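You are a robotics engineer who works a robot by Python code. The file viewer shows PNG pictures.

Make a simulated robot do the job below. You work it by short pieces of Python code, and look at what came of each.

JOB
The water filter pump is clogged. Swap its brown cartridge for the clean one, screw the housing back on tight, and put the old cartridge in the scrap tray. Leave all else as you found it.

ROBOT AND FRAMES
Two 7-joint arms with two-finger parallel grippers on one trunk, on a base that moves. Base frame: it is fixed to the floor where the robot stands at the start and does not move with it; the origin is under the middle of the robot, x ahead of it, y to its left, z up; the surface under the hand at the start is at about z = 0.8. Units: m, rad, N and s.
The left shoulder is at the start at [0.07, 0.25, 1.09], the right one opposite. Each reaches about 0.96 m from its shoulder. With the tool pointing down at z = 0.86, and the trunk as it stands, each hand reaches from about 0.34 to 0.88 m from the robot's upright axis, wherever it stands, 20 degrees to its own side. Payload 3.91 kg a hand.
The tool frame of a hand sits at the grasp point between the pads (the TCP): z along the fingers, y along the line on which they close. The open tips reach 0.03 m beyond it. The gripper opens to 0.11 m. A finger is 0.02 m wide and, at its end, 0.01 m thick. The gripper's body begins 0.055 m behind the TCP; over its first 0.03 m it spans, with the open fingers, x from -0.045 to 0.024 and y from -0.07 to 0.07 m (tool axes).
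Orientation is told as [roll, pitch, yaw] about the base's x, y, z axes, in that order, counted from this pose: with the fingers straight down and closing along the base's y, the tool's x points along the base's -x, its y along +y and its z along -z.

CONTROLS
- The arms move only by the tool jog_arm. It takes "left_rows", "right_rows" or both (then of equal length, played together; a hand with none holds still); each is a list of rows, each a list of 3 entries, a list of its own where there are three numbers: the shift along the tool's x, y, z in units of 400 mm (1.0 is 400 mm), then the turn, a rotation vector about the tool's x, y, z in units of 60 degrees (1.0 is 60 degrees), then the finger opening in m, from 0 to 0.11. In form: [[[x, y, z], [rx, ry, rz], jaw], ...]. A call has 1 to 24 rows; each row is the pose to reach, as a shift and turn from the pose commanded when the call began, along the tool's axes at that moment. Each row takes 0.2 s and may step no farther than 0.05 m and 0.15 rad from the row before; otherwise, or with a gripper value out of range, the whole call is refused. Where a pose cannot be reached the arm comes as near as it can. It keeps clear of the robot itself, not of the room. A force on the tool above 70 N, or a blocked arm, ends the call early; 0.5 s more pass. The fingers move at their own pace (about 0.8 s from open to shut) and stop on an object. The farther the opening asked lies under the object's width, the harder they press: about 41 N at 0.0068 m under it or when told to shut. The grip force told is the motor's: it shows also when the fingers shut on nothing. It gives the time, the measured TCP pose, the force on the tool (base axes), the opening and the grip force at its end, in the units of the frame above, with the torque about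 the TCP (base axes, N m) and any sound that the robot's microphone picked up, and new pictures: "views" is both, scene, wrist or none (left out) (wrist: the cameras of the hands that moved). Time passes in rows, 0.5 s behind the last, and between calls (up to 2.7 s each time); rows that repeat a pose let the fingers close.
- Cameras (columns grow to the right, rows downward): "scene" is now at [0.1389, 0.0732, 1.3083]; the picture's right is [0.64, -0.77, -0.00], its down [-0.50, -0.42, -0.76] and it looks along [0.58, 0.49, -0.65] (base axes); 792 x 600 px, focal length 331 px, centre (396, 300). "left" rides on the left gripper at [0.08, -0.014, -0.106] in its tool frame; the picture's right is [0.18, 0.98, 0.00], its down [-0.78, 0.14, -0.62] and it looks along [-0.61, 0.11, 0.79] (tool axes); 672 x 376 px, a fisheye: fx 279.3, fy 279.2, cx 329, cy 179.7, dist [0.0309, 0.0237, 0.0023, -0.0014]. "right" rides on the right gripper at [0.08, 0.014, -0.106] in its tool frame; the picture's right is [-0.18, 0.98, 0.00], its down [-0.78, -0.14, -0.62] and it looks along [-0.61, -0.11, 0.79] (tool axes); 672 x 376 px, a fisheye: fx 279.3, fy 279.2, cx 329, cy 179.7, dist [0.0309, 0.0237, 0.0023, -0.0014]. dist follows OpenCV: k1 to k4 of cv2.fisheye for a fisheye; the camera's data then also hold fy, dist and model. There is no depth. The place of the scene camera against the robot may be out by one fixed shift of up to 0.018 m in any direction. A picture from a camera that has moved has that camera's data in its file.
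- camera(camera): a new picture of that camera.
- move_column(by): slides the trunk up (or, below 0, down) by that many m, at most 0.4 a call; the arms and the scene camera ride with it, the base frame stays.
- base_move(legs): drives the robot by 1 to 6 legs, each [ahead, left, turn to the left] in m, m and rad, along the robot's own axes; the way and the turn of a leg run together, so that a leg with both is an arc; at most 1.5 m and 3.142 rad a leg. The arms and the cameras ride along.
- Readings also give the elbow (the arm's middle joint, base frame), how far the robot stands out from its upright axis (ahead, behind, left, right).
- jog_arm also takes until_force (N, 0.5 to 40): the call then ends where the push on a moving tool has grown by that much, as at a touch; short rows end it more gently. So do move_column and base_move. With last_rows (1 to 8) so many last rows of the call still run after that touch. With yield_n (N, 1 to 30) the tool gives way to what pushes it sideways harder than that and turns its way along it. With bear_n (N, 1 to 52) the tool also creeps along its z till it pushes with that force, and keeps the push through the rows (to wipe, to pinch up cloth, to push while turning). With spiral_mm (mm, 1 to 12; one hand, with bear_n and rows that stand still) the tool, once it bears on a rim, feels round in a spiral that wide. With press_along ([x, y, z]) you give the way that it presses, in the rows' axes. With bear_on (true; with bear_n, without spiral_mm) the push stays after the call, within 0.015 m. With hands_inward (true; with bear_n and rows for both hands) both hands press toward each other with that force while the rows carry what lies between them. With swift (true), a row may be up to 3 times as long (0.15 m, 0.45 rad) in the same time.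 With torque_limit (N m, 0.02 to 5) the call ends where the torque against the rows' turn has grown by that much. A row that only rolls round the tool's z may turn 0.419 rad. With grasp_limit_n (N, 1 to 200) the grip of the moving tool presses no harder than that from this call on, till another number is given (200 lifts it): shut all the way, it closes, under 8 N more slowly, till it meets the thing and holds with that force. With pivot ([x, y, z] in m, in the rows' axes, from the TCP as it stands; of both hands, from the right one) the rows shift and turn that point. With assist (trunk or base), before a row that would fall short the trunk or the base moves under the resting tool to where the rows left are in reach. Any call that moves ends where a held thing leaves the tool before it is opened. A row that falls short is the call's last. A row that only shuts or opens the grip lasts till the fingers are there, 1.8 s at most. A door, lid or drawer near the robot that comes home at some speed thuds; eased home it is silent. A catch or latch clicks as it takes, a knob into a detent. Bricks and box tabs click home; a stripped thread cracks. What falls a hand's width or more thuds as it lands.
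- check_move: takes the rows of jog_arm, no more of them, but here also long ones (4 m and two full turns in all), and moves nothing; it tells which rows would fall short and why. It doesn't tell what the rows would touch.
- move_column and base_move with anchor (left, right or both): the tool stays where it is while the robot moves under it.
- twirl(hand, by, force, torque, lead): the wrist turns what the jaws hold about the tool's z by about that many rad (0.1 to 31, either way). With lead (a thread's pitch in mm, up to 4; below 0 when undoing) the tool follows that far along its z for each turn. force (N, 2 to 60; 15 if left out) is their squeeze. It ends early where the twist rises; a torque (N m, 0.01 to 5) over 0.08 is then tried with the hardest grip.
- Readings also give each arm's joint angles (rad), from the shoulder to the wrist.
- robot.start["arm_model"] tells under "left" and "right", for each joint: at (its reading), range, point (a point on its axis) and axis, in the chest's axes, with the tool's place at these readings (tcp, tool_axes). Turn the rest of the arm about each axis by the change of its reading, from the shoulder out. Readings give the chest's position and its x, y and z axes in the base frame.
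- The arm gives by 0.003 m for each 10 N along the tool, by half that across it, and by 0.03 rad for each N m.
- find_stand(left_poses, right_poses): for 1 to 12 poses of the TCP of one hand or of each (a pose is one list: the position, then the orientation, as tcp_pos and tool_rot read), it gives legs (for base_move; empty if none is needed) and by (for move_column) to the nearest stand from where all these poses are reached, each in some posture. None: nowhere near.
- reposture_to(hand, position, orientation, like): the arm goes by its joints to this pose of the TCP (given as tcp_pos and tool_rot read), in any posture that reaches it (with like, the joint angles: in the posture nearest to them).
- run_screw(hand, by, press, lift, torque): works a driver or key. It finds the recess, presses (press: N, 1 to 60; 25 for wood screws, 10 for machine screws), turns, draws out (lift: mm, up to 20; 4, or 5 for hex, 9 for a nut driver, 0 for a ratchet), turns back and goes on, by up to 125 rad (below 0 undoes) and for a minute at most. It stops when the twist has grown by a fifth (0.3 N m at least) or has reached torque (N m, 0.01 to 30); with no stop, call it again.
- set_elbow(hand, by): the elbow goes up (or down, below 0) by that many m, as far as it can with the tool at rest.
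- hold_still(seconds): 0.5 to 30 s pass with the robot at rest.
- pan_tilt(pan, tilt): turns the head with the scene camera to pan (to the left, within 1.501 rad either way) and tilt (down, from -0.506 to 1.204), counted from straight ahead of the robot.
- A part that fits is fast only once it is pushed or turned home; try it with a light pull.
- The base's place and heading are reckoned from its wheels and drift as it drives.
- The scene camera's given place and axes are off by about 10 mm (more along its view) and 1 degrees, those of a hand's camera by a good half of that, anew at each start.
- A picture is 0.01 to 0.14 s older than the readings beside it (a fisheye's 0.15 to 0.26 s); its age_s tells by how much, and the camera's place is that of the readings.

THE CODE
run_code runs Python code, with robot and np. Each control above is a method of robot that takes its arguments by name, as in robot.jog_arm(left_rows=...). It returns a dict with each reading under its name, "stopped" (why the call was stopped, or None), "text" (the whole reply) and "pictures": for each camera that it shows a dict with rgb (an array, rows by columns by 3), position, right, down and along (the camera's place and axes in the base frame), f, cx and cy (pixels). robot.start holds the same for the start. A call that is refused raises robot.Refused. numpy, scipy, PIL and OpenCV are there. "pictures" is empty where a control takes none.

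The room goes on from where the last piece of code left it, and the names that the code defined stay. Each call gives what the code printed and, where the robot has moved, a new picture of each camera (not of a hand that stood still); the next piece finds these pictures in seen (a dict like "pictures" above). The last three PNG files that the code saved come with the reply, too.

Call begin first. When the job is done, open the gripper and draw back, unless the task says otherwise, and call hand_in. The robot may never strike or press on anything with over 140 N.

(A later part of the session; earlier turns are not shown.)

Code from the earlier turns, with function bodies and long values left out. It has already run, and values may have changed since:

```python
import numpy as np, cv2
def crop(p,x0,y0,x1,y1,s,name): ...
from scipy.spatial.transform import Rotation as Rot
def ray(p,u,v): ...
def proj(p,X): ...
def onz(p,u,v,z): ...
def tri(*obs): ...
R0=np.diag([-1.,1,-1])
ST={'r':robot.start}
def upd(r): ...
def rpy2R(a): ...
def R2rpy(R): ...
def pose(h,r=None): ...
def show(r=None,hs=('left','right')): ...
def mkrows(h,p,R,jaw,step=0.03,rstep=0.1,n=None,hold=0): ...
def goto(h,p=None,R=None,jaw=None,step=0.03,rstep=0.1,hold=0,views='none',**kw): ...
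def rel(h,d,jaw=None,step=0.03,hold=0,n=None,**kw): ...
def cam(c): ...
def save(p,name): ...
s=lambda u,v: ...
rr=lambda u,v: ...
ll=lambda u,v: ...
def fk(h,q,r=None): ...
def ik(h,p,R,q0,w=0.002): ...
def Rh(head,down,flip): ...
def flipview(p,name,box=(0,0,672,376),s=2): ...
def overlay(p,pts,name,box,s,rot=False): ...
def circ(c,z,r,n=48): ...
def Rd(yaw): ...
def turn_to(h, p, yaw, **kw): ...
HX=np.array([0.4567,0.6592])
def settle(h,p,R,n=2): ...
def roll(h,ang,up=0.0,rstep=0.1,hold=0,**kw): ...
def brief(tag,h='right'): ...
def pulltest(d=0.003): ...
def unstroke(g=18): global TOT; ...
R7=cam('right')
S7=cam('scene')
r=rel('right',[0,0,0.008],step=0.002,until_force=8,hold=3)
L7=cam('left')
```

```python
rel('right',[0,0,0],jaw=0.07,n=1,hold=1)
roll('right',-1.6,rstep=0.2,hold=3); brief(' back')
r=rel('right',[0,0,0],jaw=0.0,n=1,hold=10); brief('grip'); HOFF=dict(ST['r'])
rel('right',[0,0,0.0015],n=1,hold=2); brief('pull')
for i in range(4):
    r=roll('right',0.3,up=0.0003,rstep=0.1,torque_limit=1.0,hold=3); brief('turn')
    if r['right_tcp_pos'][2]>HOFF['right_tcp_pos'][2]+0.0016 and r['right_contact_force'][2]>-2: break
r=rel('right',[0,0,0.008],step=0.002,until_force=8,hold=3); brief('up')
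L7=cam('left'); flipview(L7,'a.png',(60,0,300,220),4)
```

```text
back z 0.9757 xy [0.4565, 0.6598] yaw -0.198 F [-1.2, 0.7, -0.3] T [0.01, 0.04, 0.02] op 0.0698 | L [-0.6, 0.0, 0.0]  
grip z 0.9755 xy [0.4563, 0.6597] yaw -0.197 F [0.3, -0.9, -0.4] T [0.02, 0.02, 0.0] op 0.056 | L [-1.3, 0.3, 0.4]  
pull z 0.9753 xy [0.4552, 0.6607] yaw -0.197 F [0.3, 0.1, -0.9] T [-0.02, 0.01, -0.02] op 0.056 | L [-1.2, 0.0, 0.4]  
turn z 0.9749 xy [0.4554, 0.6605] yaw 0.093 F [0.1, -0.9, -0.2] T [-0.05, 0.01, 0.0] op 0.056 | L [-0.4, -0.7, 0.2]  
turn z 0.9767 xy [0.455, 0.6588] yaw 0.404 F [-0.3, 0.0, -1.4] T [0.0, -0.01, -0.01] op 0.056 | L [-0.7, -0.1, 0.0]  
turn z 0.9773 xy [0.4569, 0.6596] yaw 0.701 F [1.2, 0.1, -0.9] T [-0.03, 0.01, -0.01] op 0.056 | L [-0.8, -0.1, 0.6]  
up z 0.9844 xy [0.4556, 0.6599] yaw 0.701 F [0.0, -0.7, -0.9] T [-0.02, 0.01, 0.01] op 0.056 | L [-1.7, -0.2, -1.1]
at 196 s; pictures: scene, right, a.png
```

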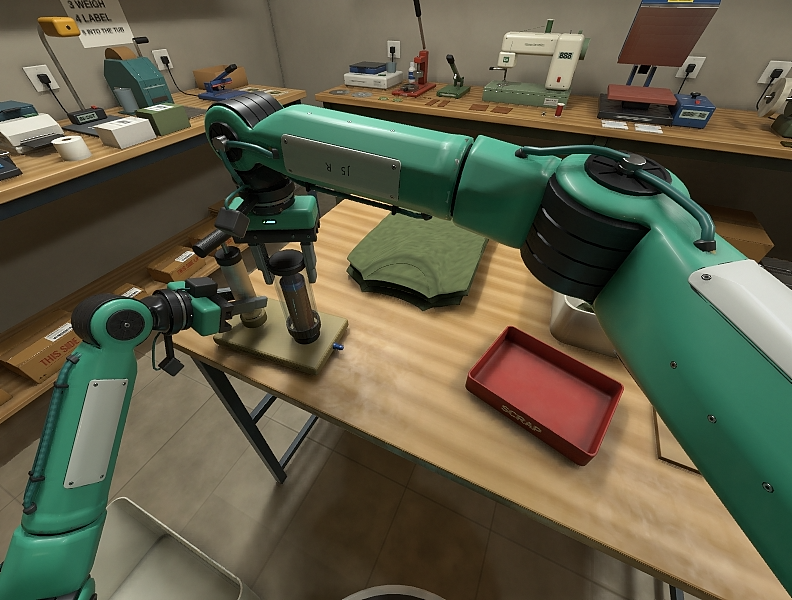

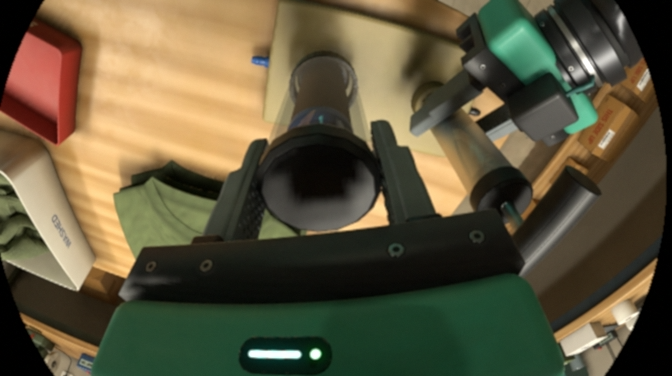

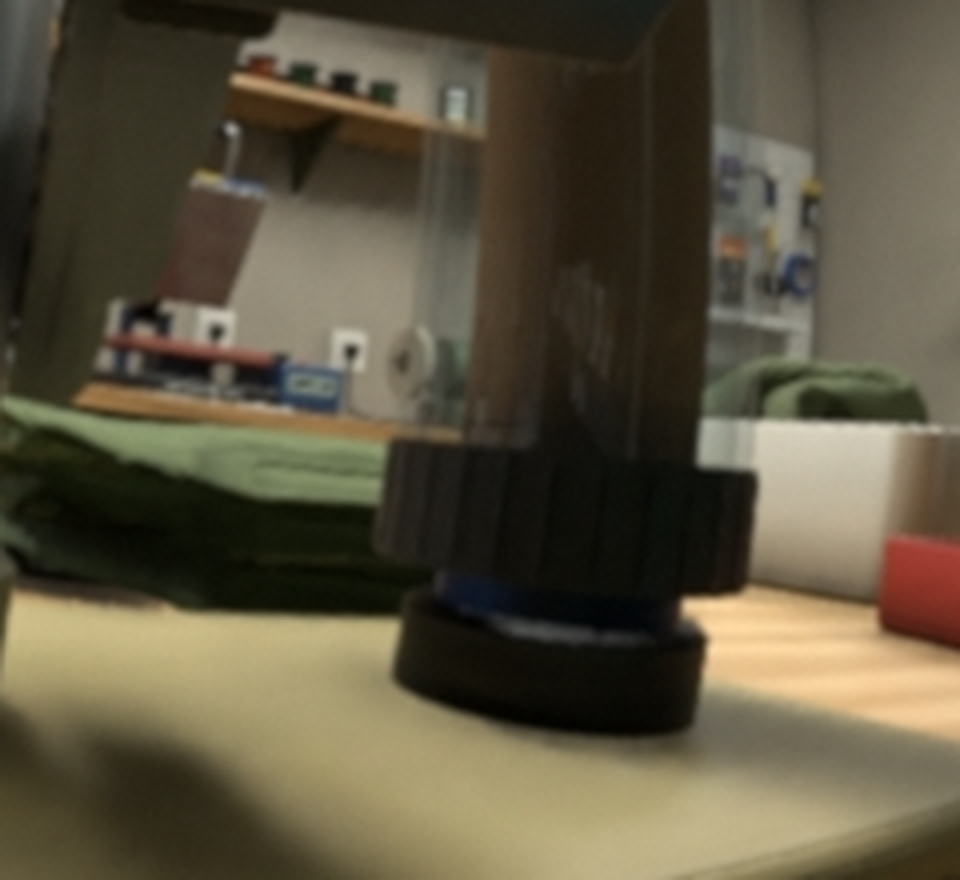

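```python
r=rel('right',[0,0,0.07],step=0.005,until_force=6,hold=2); brief('up'); show(hs=['right'])
if not r['stopped']:
    r=rel('right',[0,0,0.075],step=0.005,until_force=6,hold=2); brief('up'); show(hs=['right']); print(r['right_joint angles'])
L7=cam('left'); flipview(L7,'a.png',(60,0,300,220),4)
```

```text
up z 1.0563 xy [0.4559, 0.6587] yaw 0.701 F [-0.9, 0.4, -1.1] T [0.02, -0.04, -0.01] op 0.056 | L [-0.7, 0.4, 0.3]  
right pos [0.4559, 0.6587, 1.0563] rot [0.002, 0.001, 0.701] F [-0.9, 0.4, -1.1] T [0.02, -0.04, -0.01] open 0.056 gf 27.4
up z 1.1309 xy [0.4549, 0.6595] yaw 0.701 F [-0.8, 0.6, -0.6] T [0.02, 0.02, -0.03] op 0.056 | L [-0.2, -1.0, 0.3]  
right pos [0.4549, 0.6595, 1.1309] rot [0.002, 0.001, 0.701] F [-0.8, 0.6, -0.6] T [0.02, 0.02, -0.03] open 0.056 gf 26.8
[1.96, -0.37, -1.44, 0.796, -1.299, 1.805, -2.119]
at 204 s; pictures: scene, right, a.png
```

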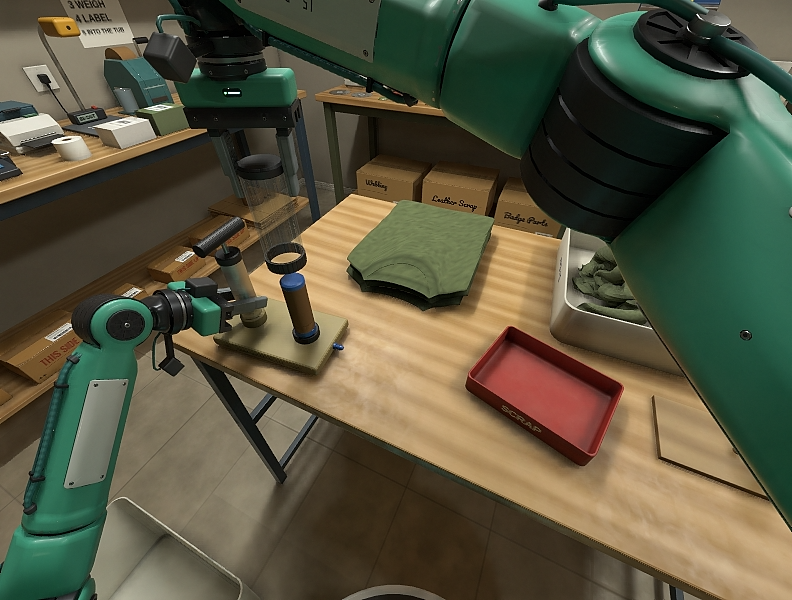

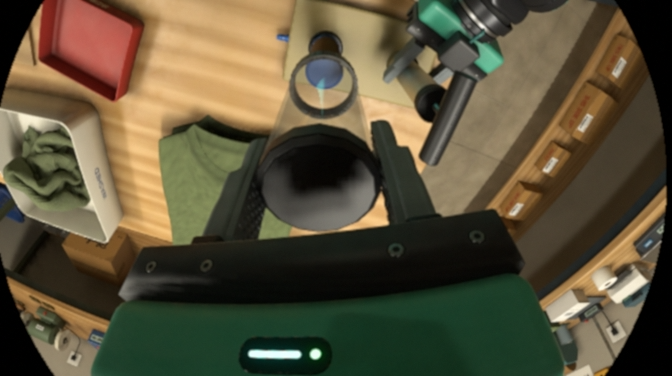

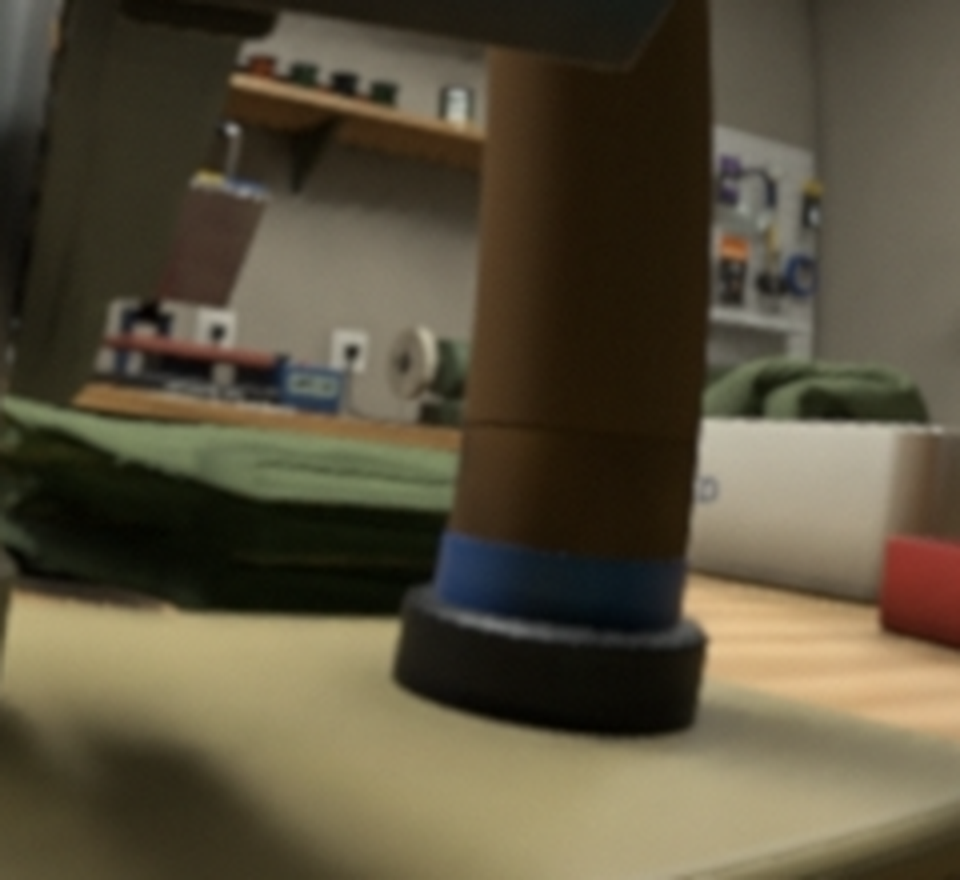

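```python
HP=np.array([0.50,0.465])
r=goto('right',np.r_[HP,1.13],Rd(0.5),step=0.02,hold=1); brief('over')
r=goto('right',np.r_[HP,0.97],Rd(0.5),step=0.02,hold=3); brief('low'); show(hs=['right'])
r=rel('right',[0,0,-0.045],step=0.002,until_force=3); brief('touch'); show(hs=['right'])
```

```text
over z 1.1299 xy [0.4994, 0.4652] yaw 0.497 F [0.9, 0.4, -0.7] T [-0.03, 0.02, 0.03] op 0.056 | L [-0.4, -1.1, -0.4]  
low z 0.9709 xy [0.5024, 0.4654] yaw 0.497 F [0.3, 0.8, -0.7] T [0.01, 0.01, 0.01] op 0.056 | L [-0.8, -0.8, 0.0]  
right pos [0.5024, 0.4654, 0.9709] rot [0.004, 0.003, 0.497] F [0.3, 0.8, -0.7] T [0.01, 0.01, 0.01] open 0.056 gf 27.3
STOPPED: stopped in row 18 (right hand): the force on the tool changed by as much as was asked; the commanded pose now lies on the row's line, as far along as the tool got
touch z 0.9396 xy [0.5018, 0.4645] yaw 0.497 F [-0.6, 0.4, 0.6] T [0.0, 0.01, 0.01] op 0.056 | L [-0.4, 0.2, -0.1] stopped in row 18 (right hand): the force on the tool changed by as much as was asked; the commanded pose now lies on the row's line, as far along as the tool got 
right pos [0.5018, 0.4645, 0.9396] rot [0.006, 0.003, 0.497] F [-0.6, 0.4, 0.6] T [0.0, 0.01, 0.01] open 0.056 gf 27.1
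STOPPED stopped in row 18 (right hand): the force on the tool changed by as much as was asked; the commanded pose now lies on the row's line, as far along as the tool got
at 212 s; pictures: scene, right
```

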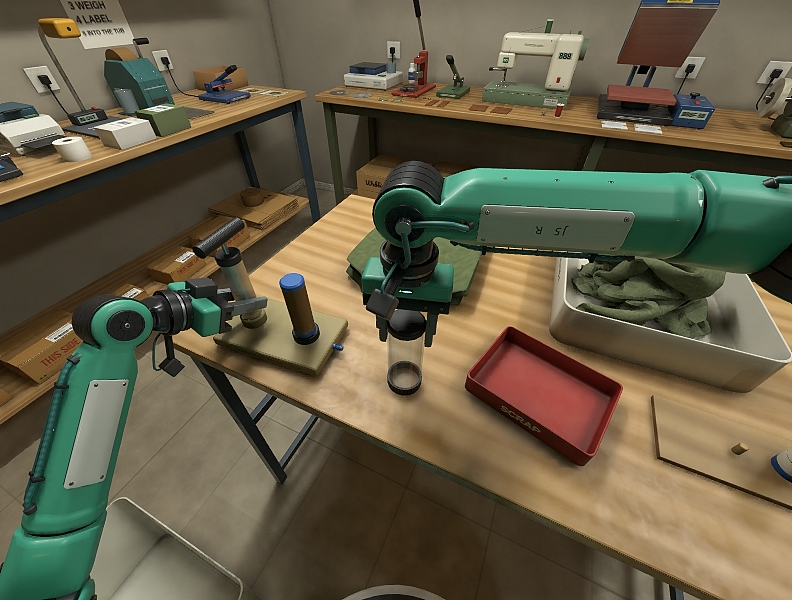

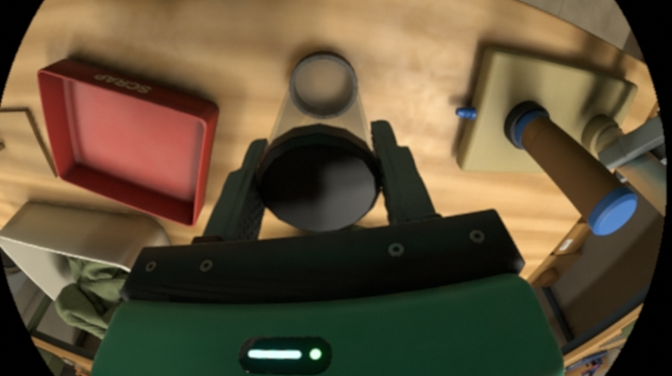

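```python
HPARK=pose('right'); RH_ref=cam('right')
rel('right',[0,0,0],jaw=0.08,n=1,hold=3); brief('open')
RH_open=cam('right')
r=rel('right',[0,0,0.09],step=0.015,hold=1); brief('up')
RH_up=cam('right')
r=goto('right',np.r_[HX,1.03],Rd(0.5),step=0.025,jaw=0.07,hold=3); brief('over')
OC1=cam('right')
S8=cam('scene')
overlay(OC1,[(circ(HX,0.957,0.02),(255,0,0))],'a.png',(240,20,420,200),4)
crop(S8,250,250,450,410,5,'b.png')
```

```text
open z 0.9394 xy [0.5014, 0.4653] yaw 0.497 F [0.0, 0.4, 0.7] T [0.0, 0.05, 0.01] op 0.0801 | L [-0.7, 0.0, 0.4]  
up z 1.0276 xy [0.5018, 0.4642] yaw 0.497 F [-0.1, 0.8, -0.4] T [0.01, -0.01, -0.03] op 0.0801 | L [0.1, 0.8, 1.5]  
over z 1.0306 xy [0.4547, 0.6602] yaw 0.508 F [-1.0, -0.5, -0.4] T [0.01, 0.0, 0.01] op 0.07 | L [1.3, 0.2, 1.2]
at 219 s; pictures: scene, right, a.png, b.png
```

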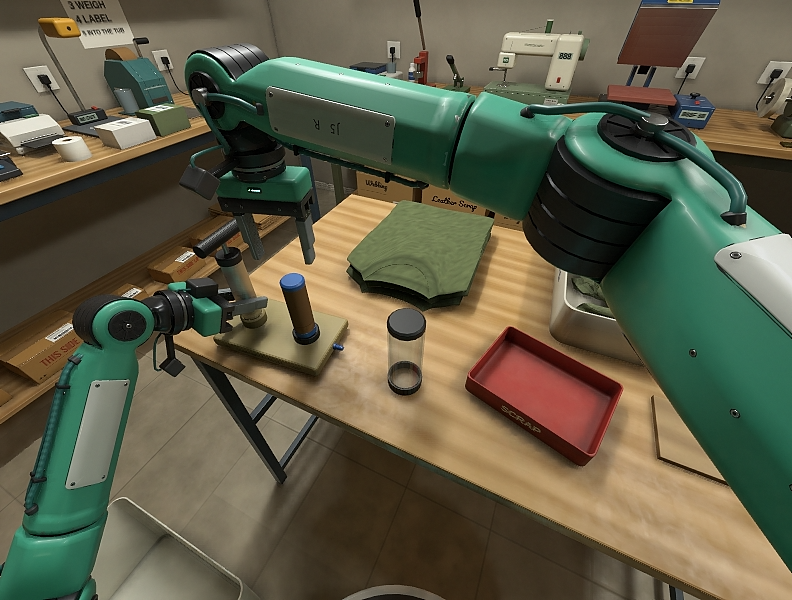

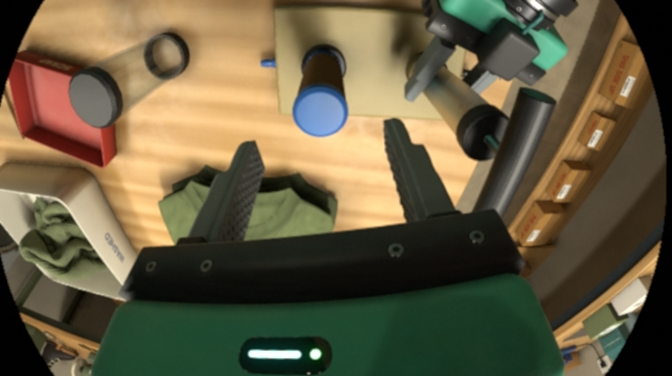

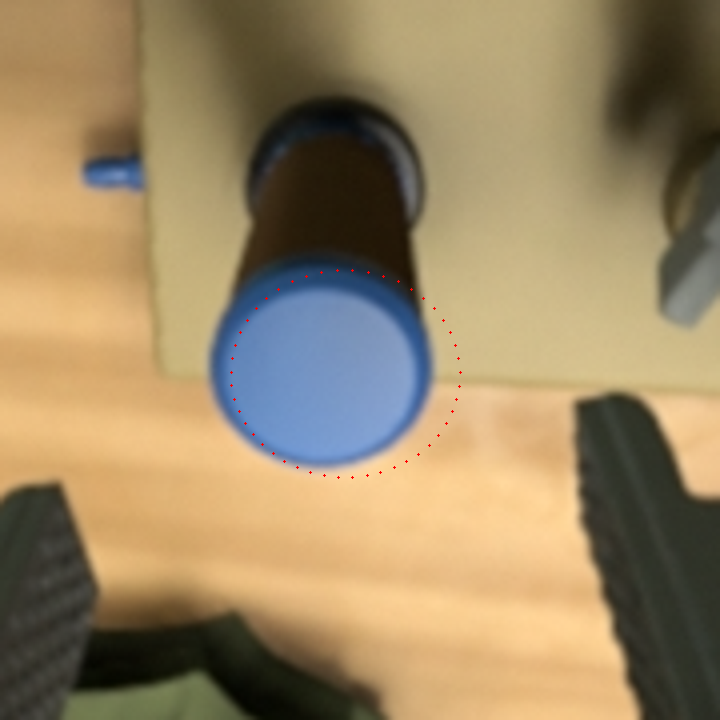

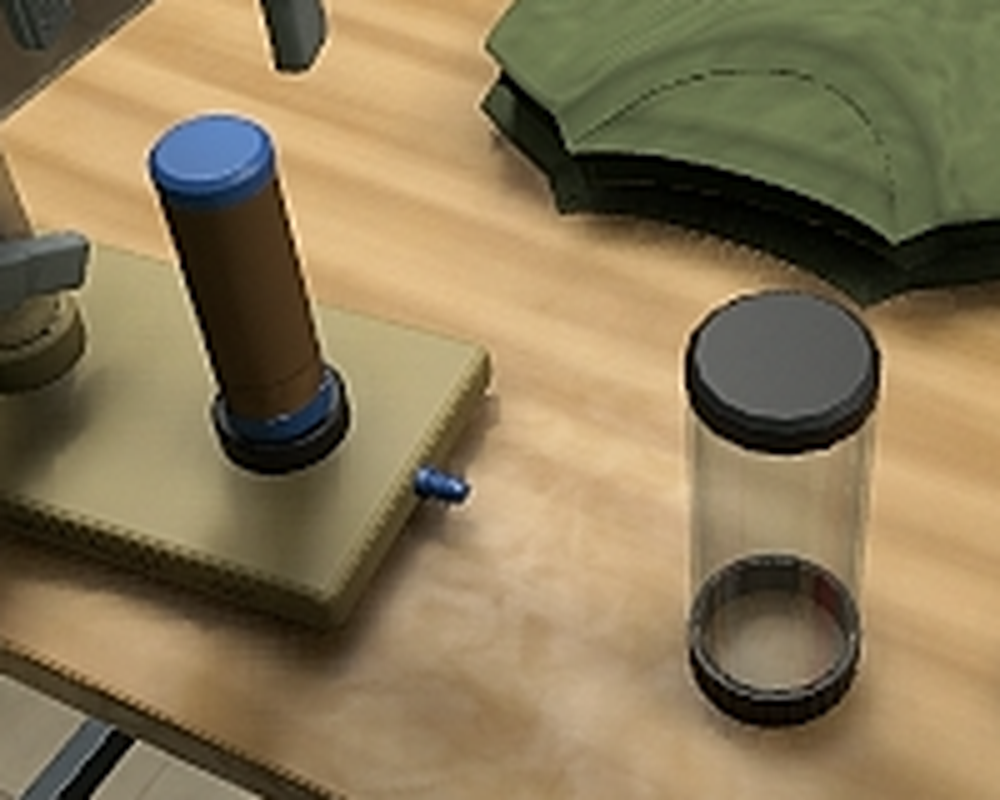

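```python
r=goto('right',np.r_[HX,0.985],Rd(0.5),step=0.015,jaw=0.065,hold=2); brief('')
r=goto('right',np.r_[HX,0.945],Rd(0.5),step=0.01,hold=4); brief('at'); show(hs=['right'])
OC2=cam('right'); OC2p=pose('right')
r=rel('right',[0,0,0],jaw=0.0,n=1,hold=10,grasp_limit_n=30); brief('grip'); show()
OC3=cam('right'); OC3p=pose('right'); LOLD=cam('left')
crop(OC3,220,20,440,240,4,'a.png')
```

```text
z 0.9846 xy [0.4566, 0.6585] yaw 0.499 F [-0.1, 0.2, 0.0] T [0.05, -0.02, 0.0] op 0.0649 | L [0.9, -0.4, 1.6]  
at z 0.9471 xy [0.4575, 0.6585] yaw 0.5 F [0.1, 0.3, -0.2] T [-0.05, -0.03, 0.01] op 0.0649 | L [0.5, 0.9, 1.8]  
right pos [0.4575, 0.6585, 0.9471] rot [0.004, -0.002, 0.5] F [0.1, 0.3, -0.2] T [-0.05, -0.03, 0.01] open 0.0649 gf 0.1
grip z 0.9469 xy [0.4578, 0.6585] yaw 0.5 F [0.5, -1.3, 0.5] T [0.04, 0.03, -0.01] op 0.038 | L [1.1, -0.7, 1.3]  
left pos [0.4153, 0.7685, 0.8842] rot [0.0, -1.105, 0.025] F [1.1, -0.7, 1.3] T [-0.04, 0.17, 0.33] open 0.0354 gf 40.4
right pos [0.4578, 0.6585, 0.9469] rot [0.002, 0.0, 0.5] F [0.5, -1.3, 0.5] T [0.04, 0.03, -0.01] open 0.038 gf 26.5
at 225 s; pictures: scene, right, a.png
```

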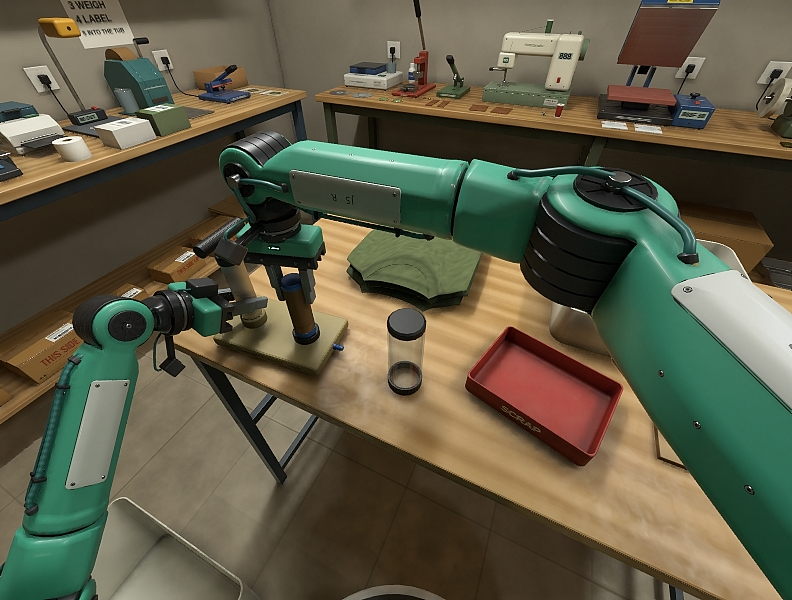

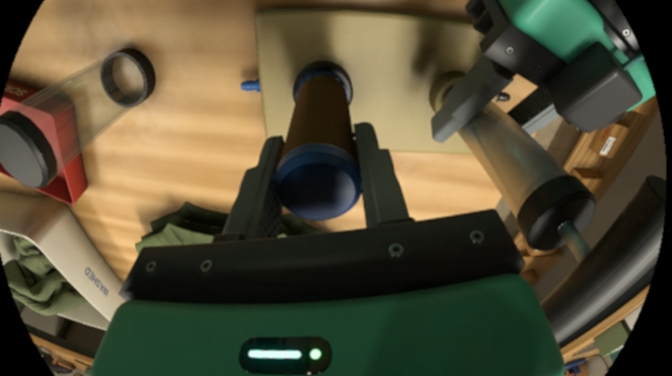

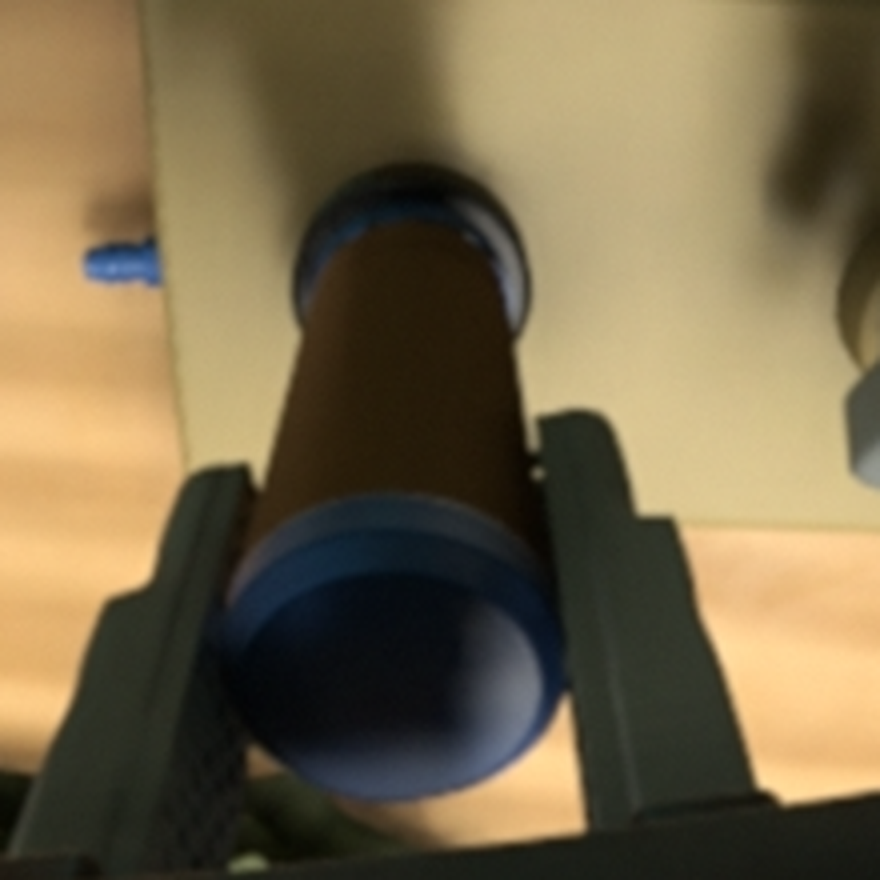

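```python
for i in range(4):
    r=rel('right',[0,0,0.004],step=0.002,hold=2); brief('up')
    if r['right_contact_force'][2]<-25: break
L8=cam('left'); flipview(L8,'a.png',(60,0,300,220),4)
```

```text
up z 0.9488 xy [0.4571, 0.6595] yaw 0.5 F [-0.4, 0.8, -1.1] T [-0.02, 0.04, -0.01] op 0.038 | L [-0.3, -0.8, 1.1]  
up z 0.9530 xy [0.4573, 0.6598] yaw 0.5 F [-1.2, -0.3, -1.3] T [0.01, 0.03, 0.04] op 0.038 | L [-0.3, 0.3, 0.7]  
up z 0.9563 xy [0.4561, 0.6602] yaw 0.5 F [0.0, -0.4, -1.6] T [-0.02, 0.02, 0.04] op 0.038 | L [0.0, 0.0, 1.0]  
up z 0.9611 xy [0.4574, 0.6599] yaw 0.5 F [-0.9, 0.0, -1.9] T [-0.02, 0.0, 0.01] op 0.038 | L [0.0, -1.1, 0.8]
at 229 s; pictures: scene, right, a.png
```

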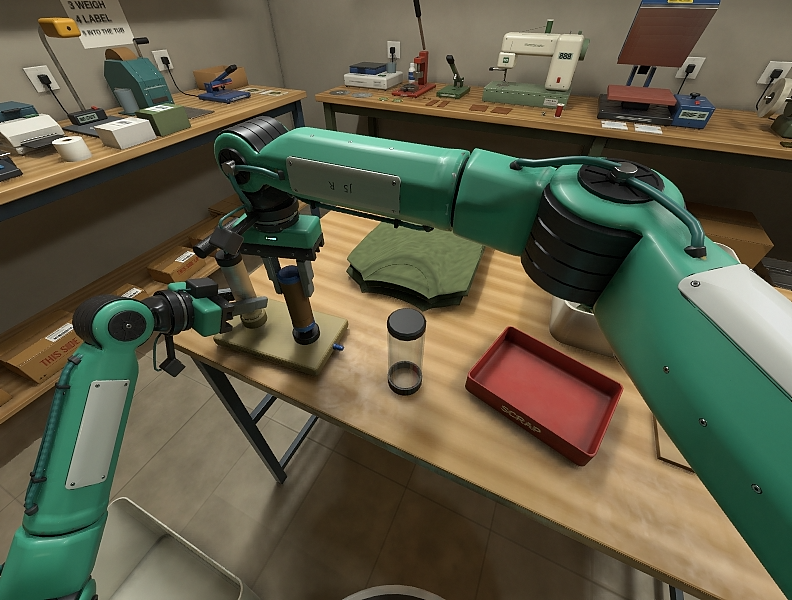

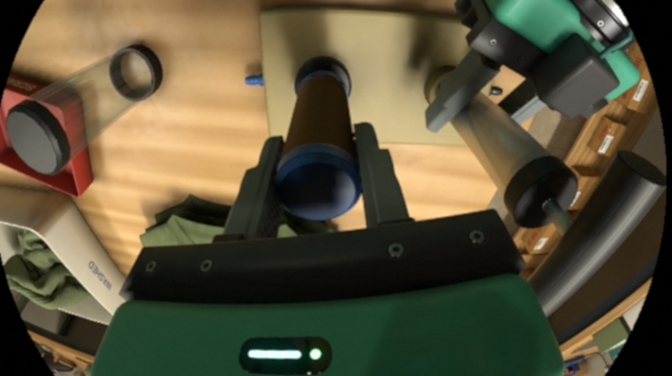

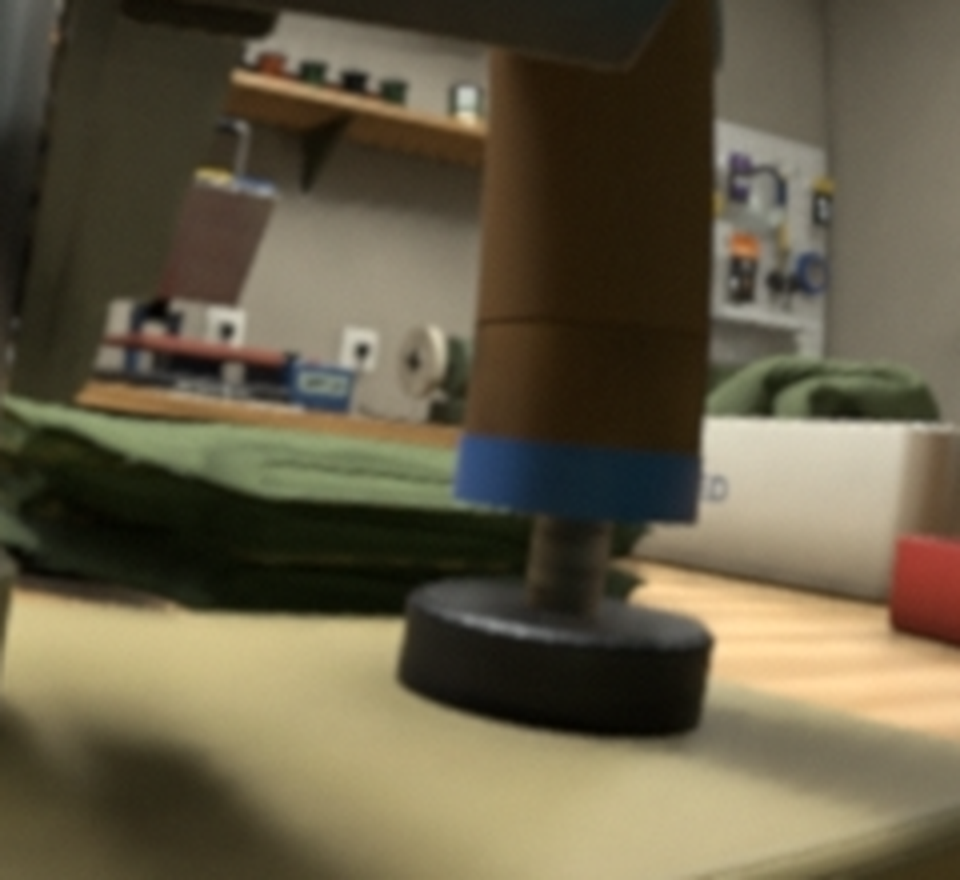

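```python
r=rel('right',[0,0,0.03],step=0.005,hold=3,until_force=6); brief('up'); show()
L9=cam('left'); flipview(L9,'a.png',(60,0,300,220),4); OC4=cam('right'); OC4p=pose('right')
S9=cam('scene')
print('tray rim',[onz(S9,u,v,0.835) for u,v in [(466,374),(508,325),(626,384),(592,458)]])
```

```text
up z 0.9902 xy [0.4571, 0.66] yaw 0.499 F [-0.8, -0.2, -1.0] T [-0.01, 0.02, 0.0] op 0.038 | L [0.5, -0.6, 1.0]  
left pos [0.4153, 0.7685, 0.8842] rot [0.0, -1.103, 0.025] F [0.5, -0.6, 1.0] T [0.0, -0.02, 0.22] open 0.0354 gf 40.3
right pos [0.4571, 0.66, 0.9902] rot [0.002, -0.004, 0.499] F [-0.8, -0.2, -1.0] T [-0.01, 0.02, 0.0] open 0.038 gf 26.6
tray rim [array([0.5493, 0.3701, 0.835 ]), array([0.6971, 0.3597, 0.835 ]), array([0.6909, 0.1529, 0.835 ]), array([0.5332, 0.1664, 0.835 ])]
at 231 s; pictures: scene, right, a.png
```

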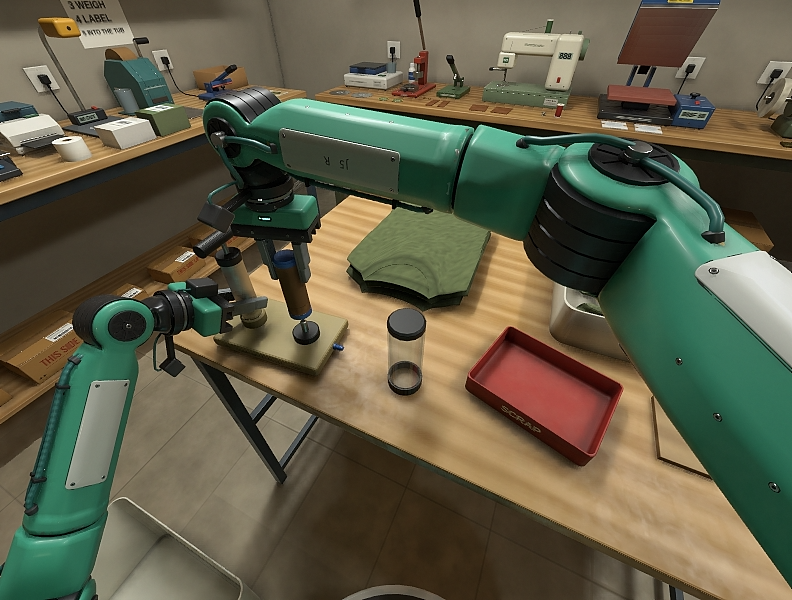

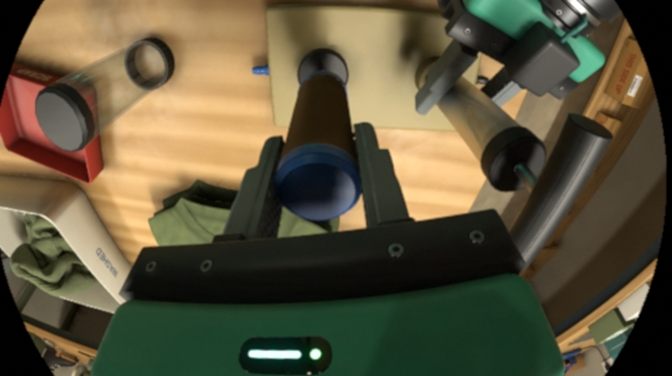

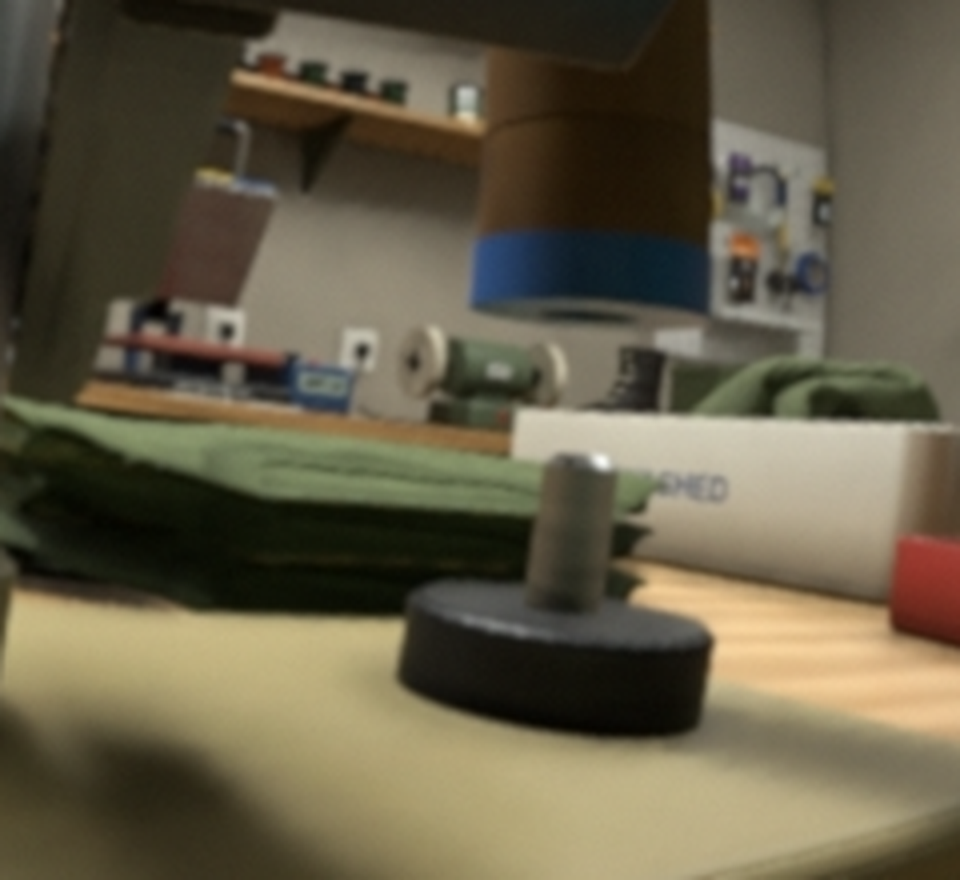

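```python
TC=np.array([0.618,0.255])
r=goto('right',np.r_[HX,1.10],Rd(0.5),step=0.02)
r=goto('right',np.r_[TC,1.10],Rd(1.5),step=0.025,hold=1); brief('over'); print(r['right_joint angles'],r['right_elbow'])
r=goto('right',np.r_[TC,0.97],Rd(1.5),step=0.02,hold=3); brief('low')
```

```text
over z 1.0982 xy [0.6171, 0.2536] yaw 1.498 F [-0.3, 0.2, -1.1] T [0.01, 0.02, -0.05] op 0.038 | L [-0.8, 1.6, -1.1]  
[1.845, 0.766, -1.363, 1.93, -1.243, 1.859, -2.902] [0.653, -0.0981, 1.1786]
low z 0.9700 xy [0.6187, 0.257] yaw 1.497 F [0.3, 0.0, -1.4] T [-0.04, 0.0, 0.01] op 0.038 | L [-0.6, 2.9, 0.4]
at 239 s; pictures: scene, right
```

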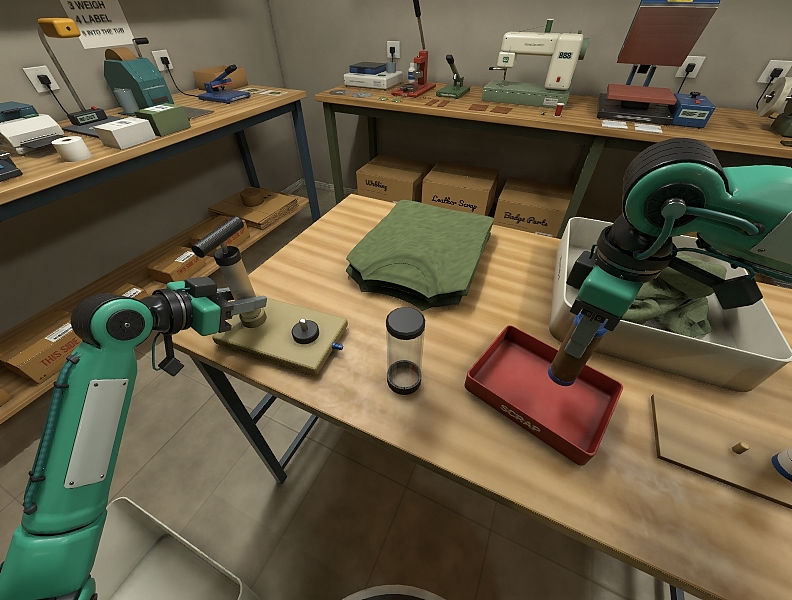

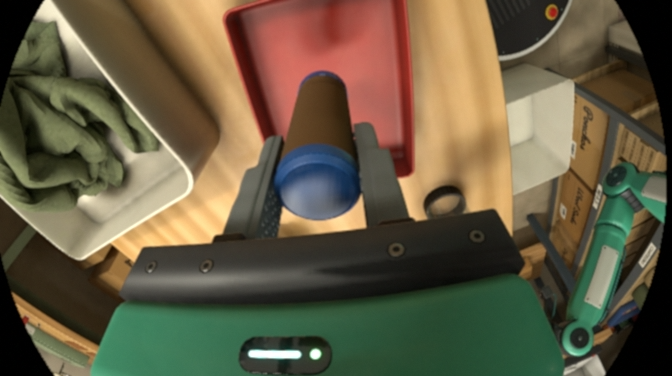

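```python
r=rel('right',[0,0,-0.04],step=0.01,until_force=4)
if not r['stopped']: r=rel('right',[0,0,-0.03],step=0.002,until_force=3)
brief('touch'); print(r['right_joint angles'],r['right_elbow'])
OT=pose('right')
def Rt(yaw,tilt): return Rot.from_euler('z',yaw).as_matrix()@Rot.from_euler('y',-tilt).as_matrix()@R0
q0=np.array(r['right_joint angles'])
for yaw in (1.5,1.3):
  q=q0
  for p,t in [([0.618,0.255,0.99],0),([0.618,0.2,0.95],0.5),([0.618,0.2,0.93],0.96),([0.618,0.243,0.885],0.96),([0.618,0.26,0.95],0.96),([0.618,0.27,0.95],0.2),([0.618,0.28,0.93],-0.61),([0.618,0.28,0.835],-0.61)]:
    q,e=ik('right',np.array(p),Rt(yaw,t),q); print(yaw,p,t,q.round(2),round(e,4),fk('right',q)[2][3])
```

```text
STOPPED: stopped in row 13 (right hand): the force on the tool changed by as much as was asked; the commanded pose now lies on the row's line, as far along as the tool got
touch z 0.9097 xy [0.6173, 0.2563] yaw 1.497 F [0.1, -0.1, 0.1] T [0.05, 0.0, 0.01] op 0.038 | L [-0.3, 0.6, 0.6] stopped in row 13 (right hand): the force on the tool changed by as much as was asked; the commanded pose now lies on the row's line, as far along as the tool got 
[1.574, 0.819, -1.532, 2.059, -1.552, 1.602, -2.894] [0.6594, -0.1139, 1.0866]
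1.5 [0.618, 0.255, 0.99] 0 [ 1.69  0.79 -1.46  2.02 -1.41  1.71 -2.9 ] 0.0 [ 0.6623 -0.1086  1.124 ]
1.5 [0.618, 0.2, 0.95] 0.5 [ 1.89  1.19 -1.84  2.31 -1.57  1.04 -2.95] 0.0141 [ 0.59   -0.255   1.1332]
1.5 [0.618, 0.2, 0.93] 0.96 [ 2.27  1.31 -2.52  2.37 -1.83  0.31 -2.95] 0.0137 [ 0.547  -0.2993  1.1484]
1.5 [0.618, 0.243, 0.885] 0.96 [ 1.99  1.17 -2.35  2.28 -2.03  0.22 -2.79] 0.0001 [ 0.5911 -0.2518  1.1414]
1.5 [0.618, 0.26, 0.95] 0.96 [ 2.14  1.14 -2.32  2.3  -1.74  0.3  -2.91] 0.0 [ 0.5875 -0.2474  1.1725]
1.5 [0.618, 0.27, 0.95] 0.2 [ 2.09  0.8  -2.06  2.09 -1.34  1.12 -2.95] 0.0001 [ 0.6337 -0.1272  1.2238]
1.5 [0.618, 0.28, 0.93] -0.61 [ 1.94  0.38 -2.06  1.73 -1.14  1.79 -2.95] 0.0 [0.651  0.0425 1.2157]
1.5 [0.618, 0.28, 0.835] -0.61 [ 1.8   0.35 -2.13  1.7  -1.26  1.67 -2.93] 0.0 [0.6618 0.0626 1.1631]
1.3 [0.618, 0.255, 0.99] 0 [ 1.7   0.8  -1.47  2.02 -1.4   1.71 -2.7 ] 0.0 [ 0.662  -0.109   1.1261]
1.3 [0.618, 0.2, 0.95] 0.5 [ 1.54  1.21 -1.44  2.33 -1.67  1.18 -2.8 ] 0.0 [ 0.5919 -0.2569  1.0845]
1.3 [0.618, 0.2, 0.93] 0.96 [ 1.35  1.42 -1.51  2.42 -2.03  0.57 -2.75] 0.0 [ 0.534  -0.3168  1.0696]
1.3 [0.618, 0.243, 0.885] 0.96 [ 1.22  1.26 -1.5   2.36 -2.32  0.58 -2.55] 0.0 [ 0.5732 -0.2748  1.0385]
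1.3 [0.618, 0.26, 0.95] 0.96 [ 1.36  1.22 -1.43  2.38 -2.12  0.71 -2.58] 0.0 [ 0.5877 -0.2603  1.0564]
1.3 [0.618, 0.27, 0.95] 0.2 [ 1.64  0.86 -1.51  2.11 -1.56  1.47 -2.68] 0.0 [ 0.6569 -0.1324  1.1058]
1.3 [0.618, 0.28, 0.93] -0.61 [ 1.75  0.47 -1.82  1.68 -1.19  1.96 -2.73] 0.0 [0.6701 0.0204 1.1484]
1.3 [0.618, 0.28, 0.835] -0.61 [ 1.62  0.44 -1.89  1.65 -1.31  1.84 -2.74] 0.0 [0.6736 0.0316 1.0993]
at 244 s; pictures: scene, right
```

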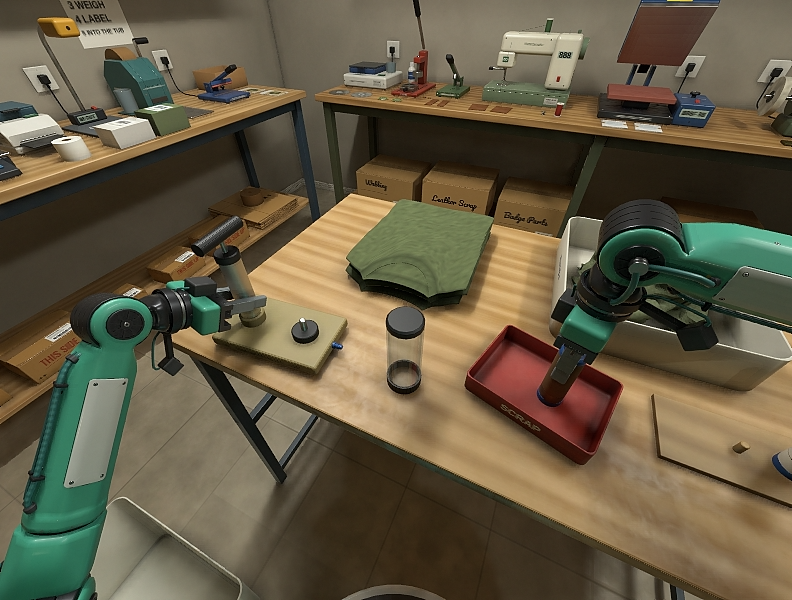

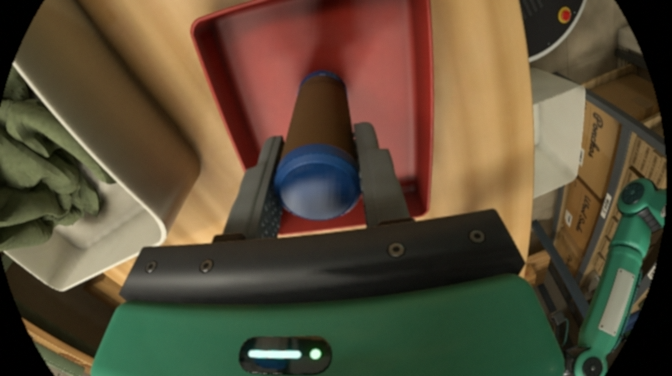

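```python
OXY=OT[0][:2].copy(); hd=np.array([np.cos(1.3),np.sin(1.3)])
rel('right',[0,0,0],jaw=0.068,n=1,hold=2); brief('open')
r=goto('right',np.r_[OXY,0.912],Rt(1.3,0),hold=1)
tp=np.r_[OXY-0.016*hd,0.892]
print(robot.check_move(right_rows=mkrows('right',tp,Rt(1.3,0.96),0.068,rstep=0.07))['text'])
r=goto('right',np.r_[OXY-0.008*hd,0.905],Rt(1.3,0.5),rstep=0.06,hold=1,until_force=5); show(hs=['right'])
r=goto('right',tp,Rt(1.3,0.96),rstep=0.06,hold=3,until_force=5); show(hs=['right']); print(r['right_joint angles'],r['right_elbow'])
```

```text
open z 0.9110 xy [0.6188, 0.2558] yaw 1.497 F [-0.3, -0.3, -0.2] T [0.01, -0.04, -0.03] op 0.0677 | L [-0.2, 0.1, -0.5]  
every row is in reach
right pos [0.6159, 0.2506, 0.9055] rot [0.004, -0.503, 1.297] F [-0.7, -0.3, 0.8] T [-0.01, 0.04, 0.02] open 0.0677 gf 0.0
right pos [0.6121, 0.242, 0.8917] rot [-0.008, -0.958, 1.306] F [-1.0, -0.2, 0.2] T [-0.03, 0.02, -0.03] open 0.0677 gf 0.1
[1.162, 1.274, -1.419, 2.388, -2.293, 0.613, -2.567] [0.5638, -0.2797, 1.0345]
at 251 s; pictures: scene, right
```

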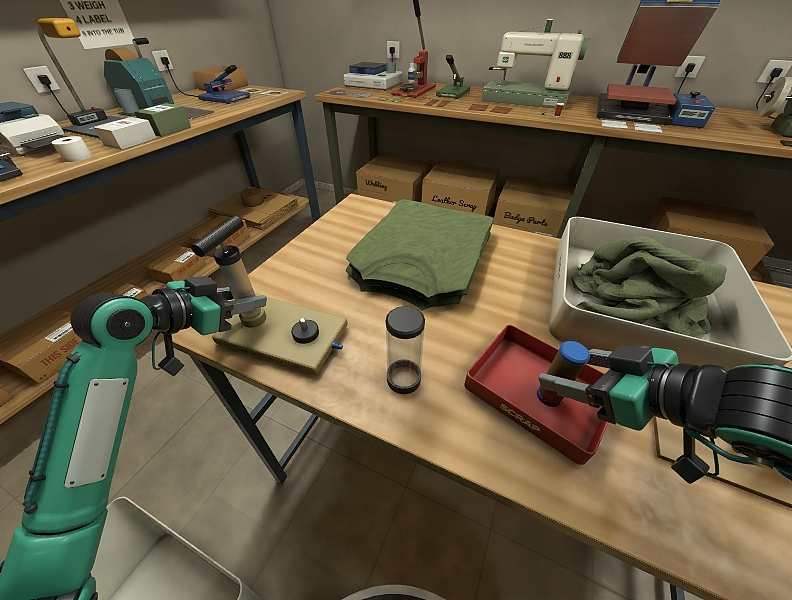

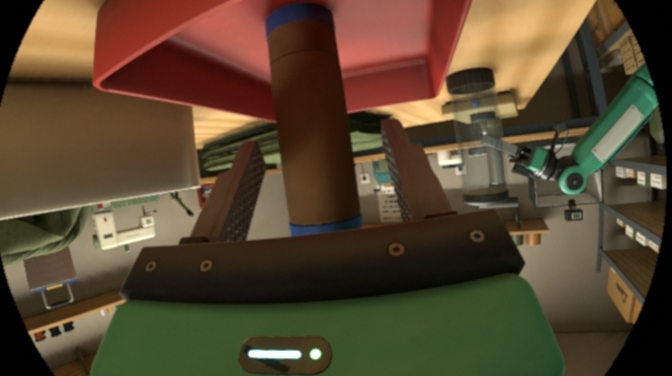

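```python
rel('right',-0.002*pose('right')[1][:,1],n=1,hold=2)
r=rel('right',[0,0,0],jaw=0.0,n=1,hold=10); show(hs=['right'])
r=rel('right',[0,0,0.05],step=0.01,hold=1); brief('lift')
print(robot.check_move(right_rows=mkrows('right',[0.626,0.293,0.90],Rt(1.3,-0.611),0.0,rstep=0.08))['text'])
r=goto('right',[0.62,0.265,0.94],Rt(1.3,0.2),rstep=0.07); 
r=goto('right',[0.626,0.293,0.90],Rt(1.3,-0.611),rstep=0.07,hold=2); show(hs=['right']); print(r['right_joint angles'],r['right_elbow'])
```

```text
right pos [0.615, 0.2411, 0.8921] rot [-0.004, -0.951, 1.302] F [-0.6, 0.5, -0.5] T [0.0, 0.0, 0.02] open 0.0373 gf 24.8
lift z 0.9415 xy [0.6133, 0.2406] yaw 1.298 F [-0.5, -0.4, -1.9] T [-0.04, 0.0, 0.02] op 0.0373 | L [0.4, 1.3, -0.5]  
every row is in reach
right pos [0.6276, 0.2952, 0.9004] rot [-0.002, 0.616, 1.299] F [0.2, -0.7, -2.0] T [0.05, -0.01, 0.03] open 0.0373 gf 24.6
[1.726, 0.433, -1.855, 1.634, -1.22, 1.918, -2.756] [0.6659, 0.038, 1.1387]
at 262 s; pictures: scene, right
```

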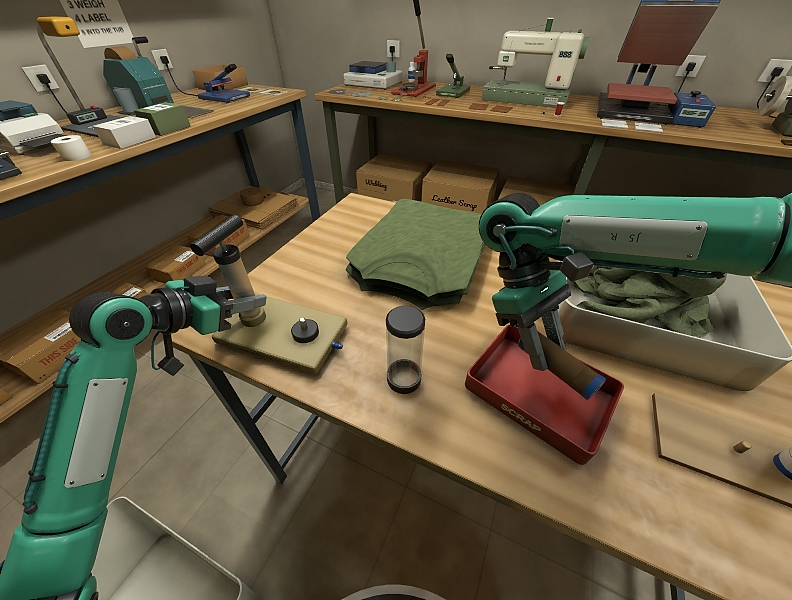

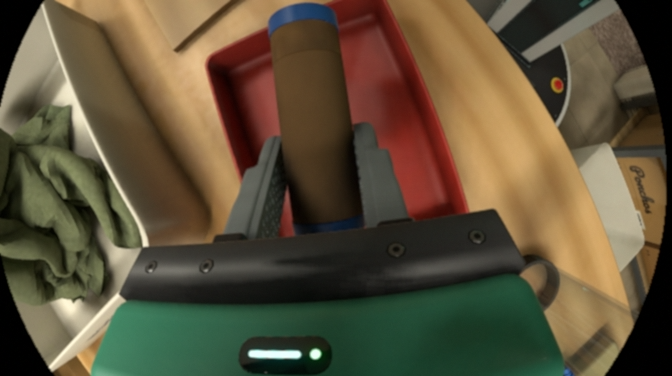

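```python
r=rel('right',[-0.003,-0.006,-0.045],step=0.008,until_force=3); brief('low')
if not r['stopped']: r=rel('right',[0,0,-0.03],step=0.002,until_force=3); brief('touch')
```

```text
low z 0.8549 xy [0.6227, 0.2869] yaw 1.299 F [-1.1, 0.3, -1.3] T [0.05, -0.03, 0.0] op 0.0373 | L [1.6, -2.0, 0.4]  
STOPPED: stopped in row 10 (right hand): the force on the tool changed by as much as was asked; the commanded pose now lies on the row's line, as far along as the tool got
touch z 0.8368 xy [0.6226, 0.2876] yaw 1.299 F [-0.1, -0.2, -1.4] T [0.07, -0.02, 0.01] op 0.0373 | L [0.9, -0.7, 0.0] stopped in row 10 (right hand): the force on the tool changed by as much as was asked; the commanded pose now lies on the row's line, as far along as the tool got
at 267 s; pictures: scene, right
```

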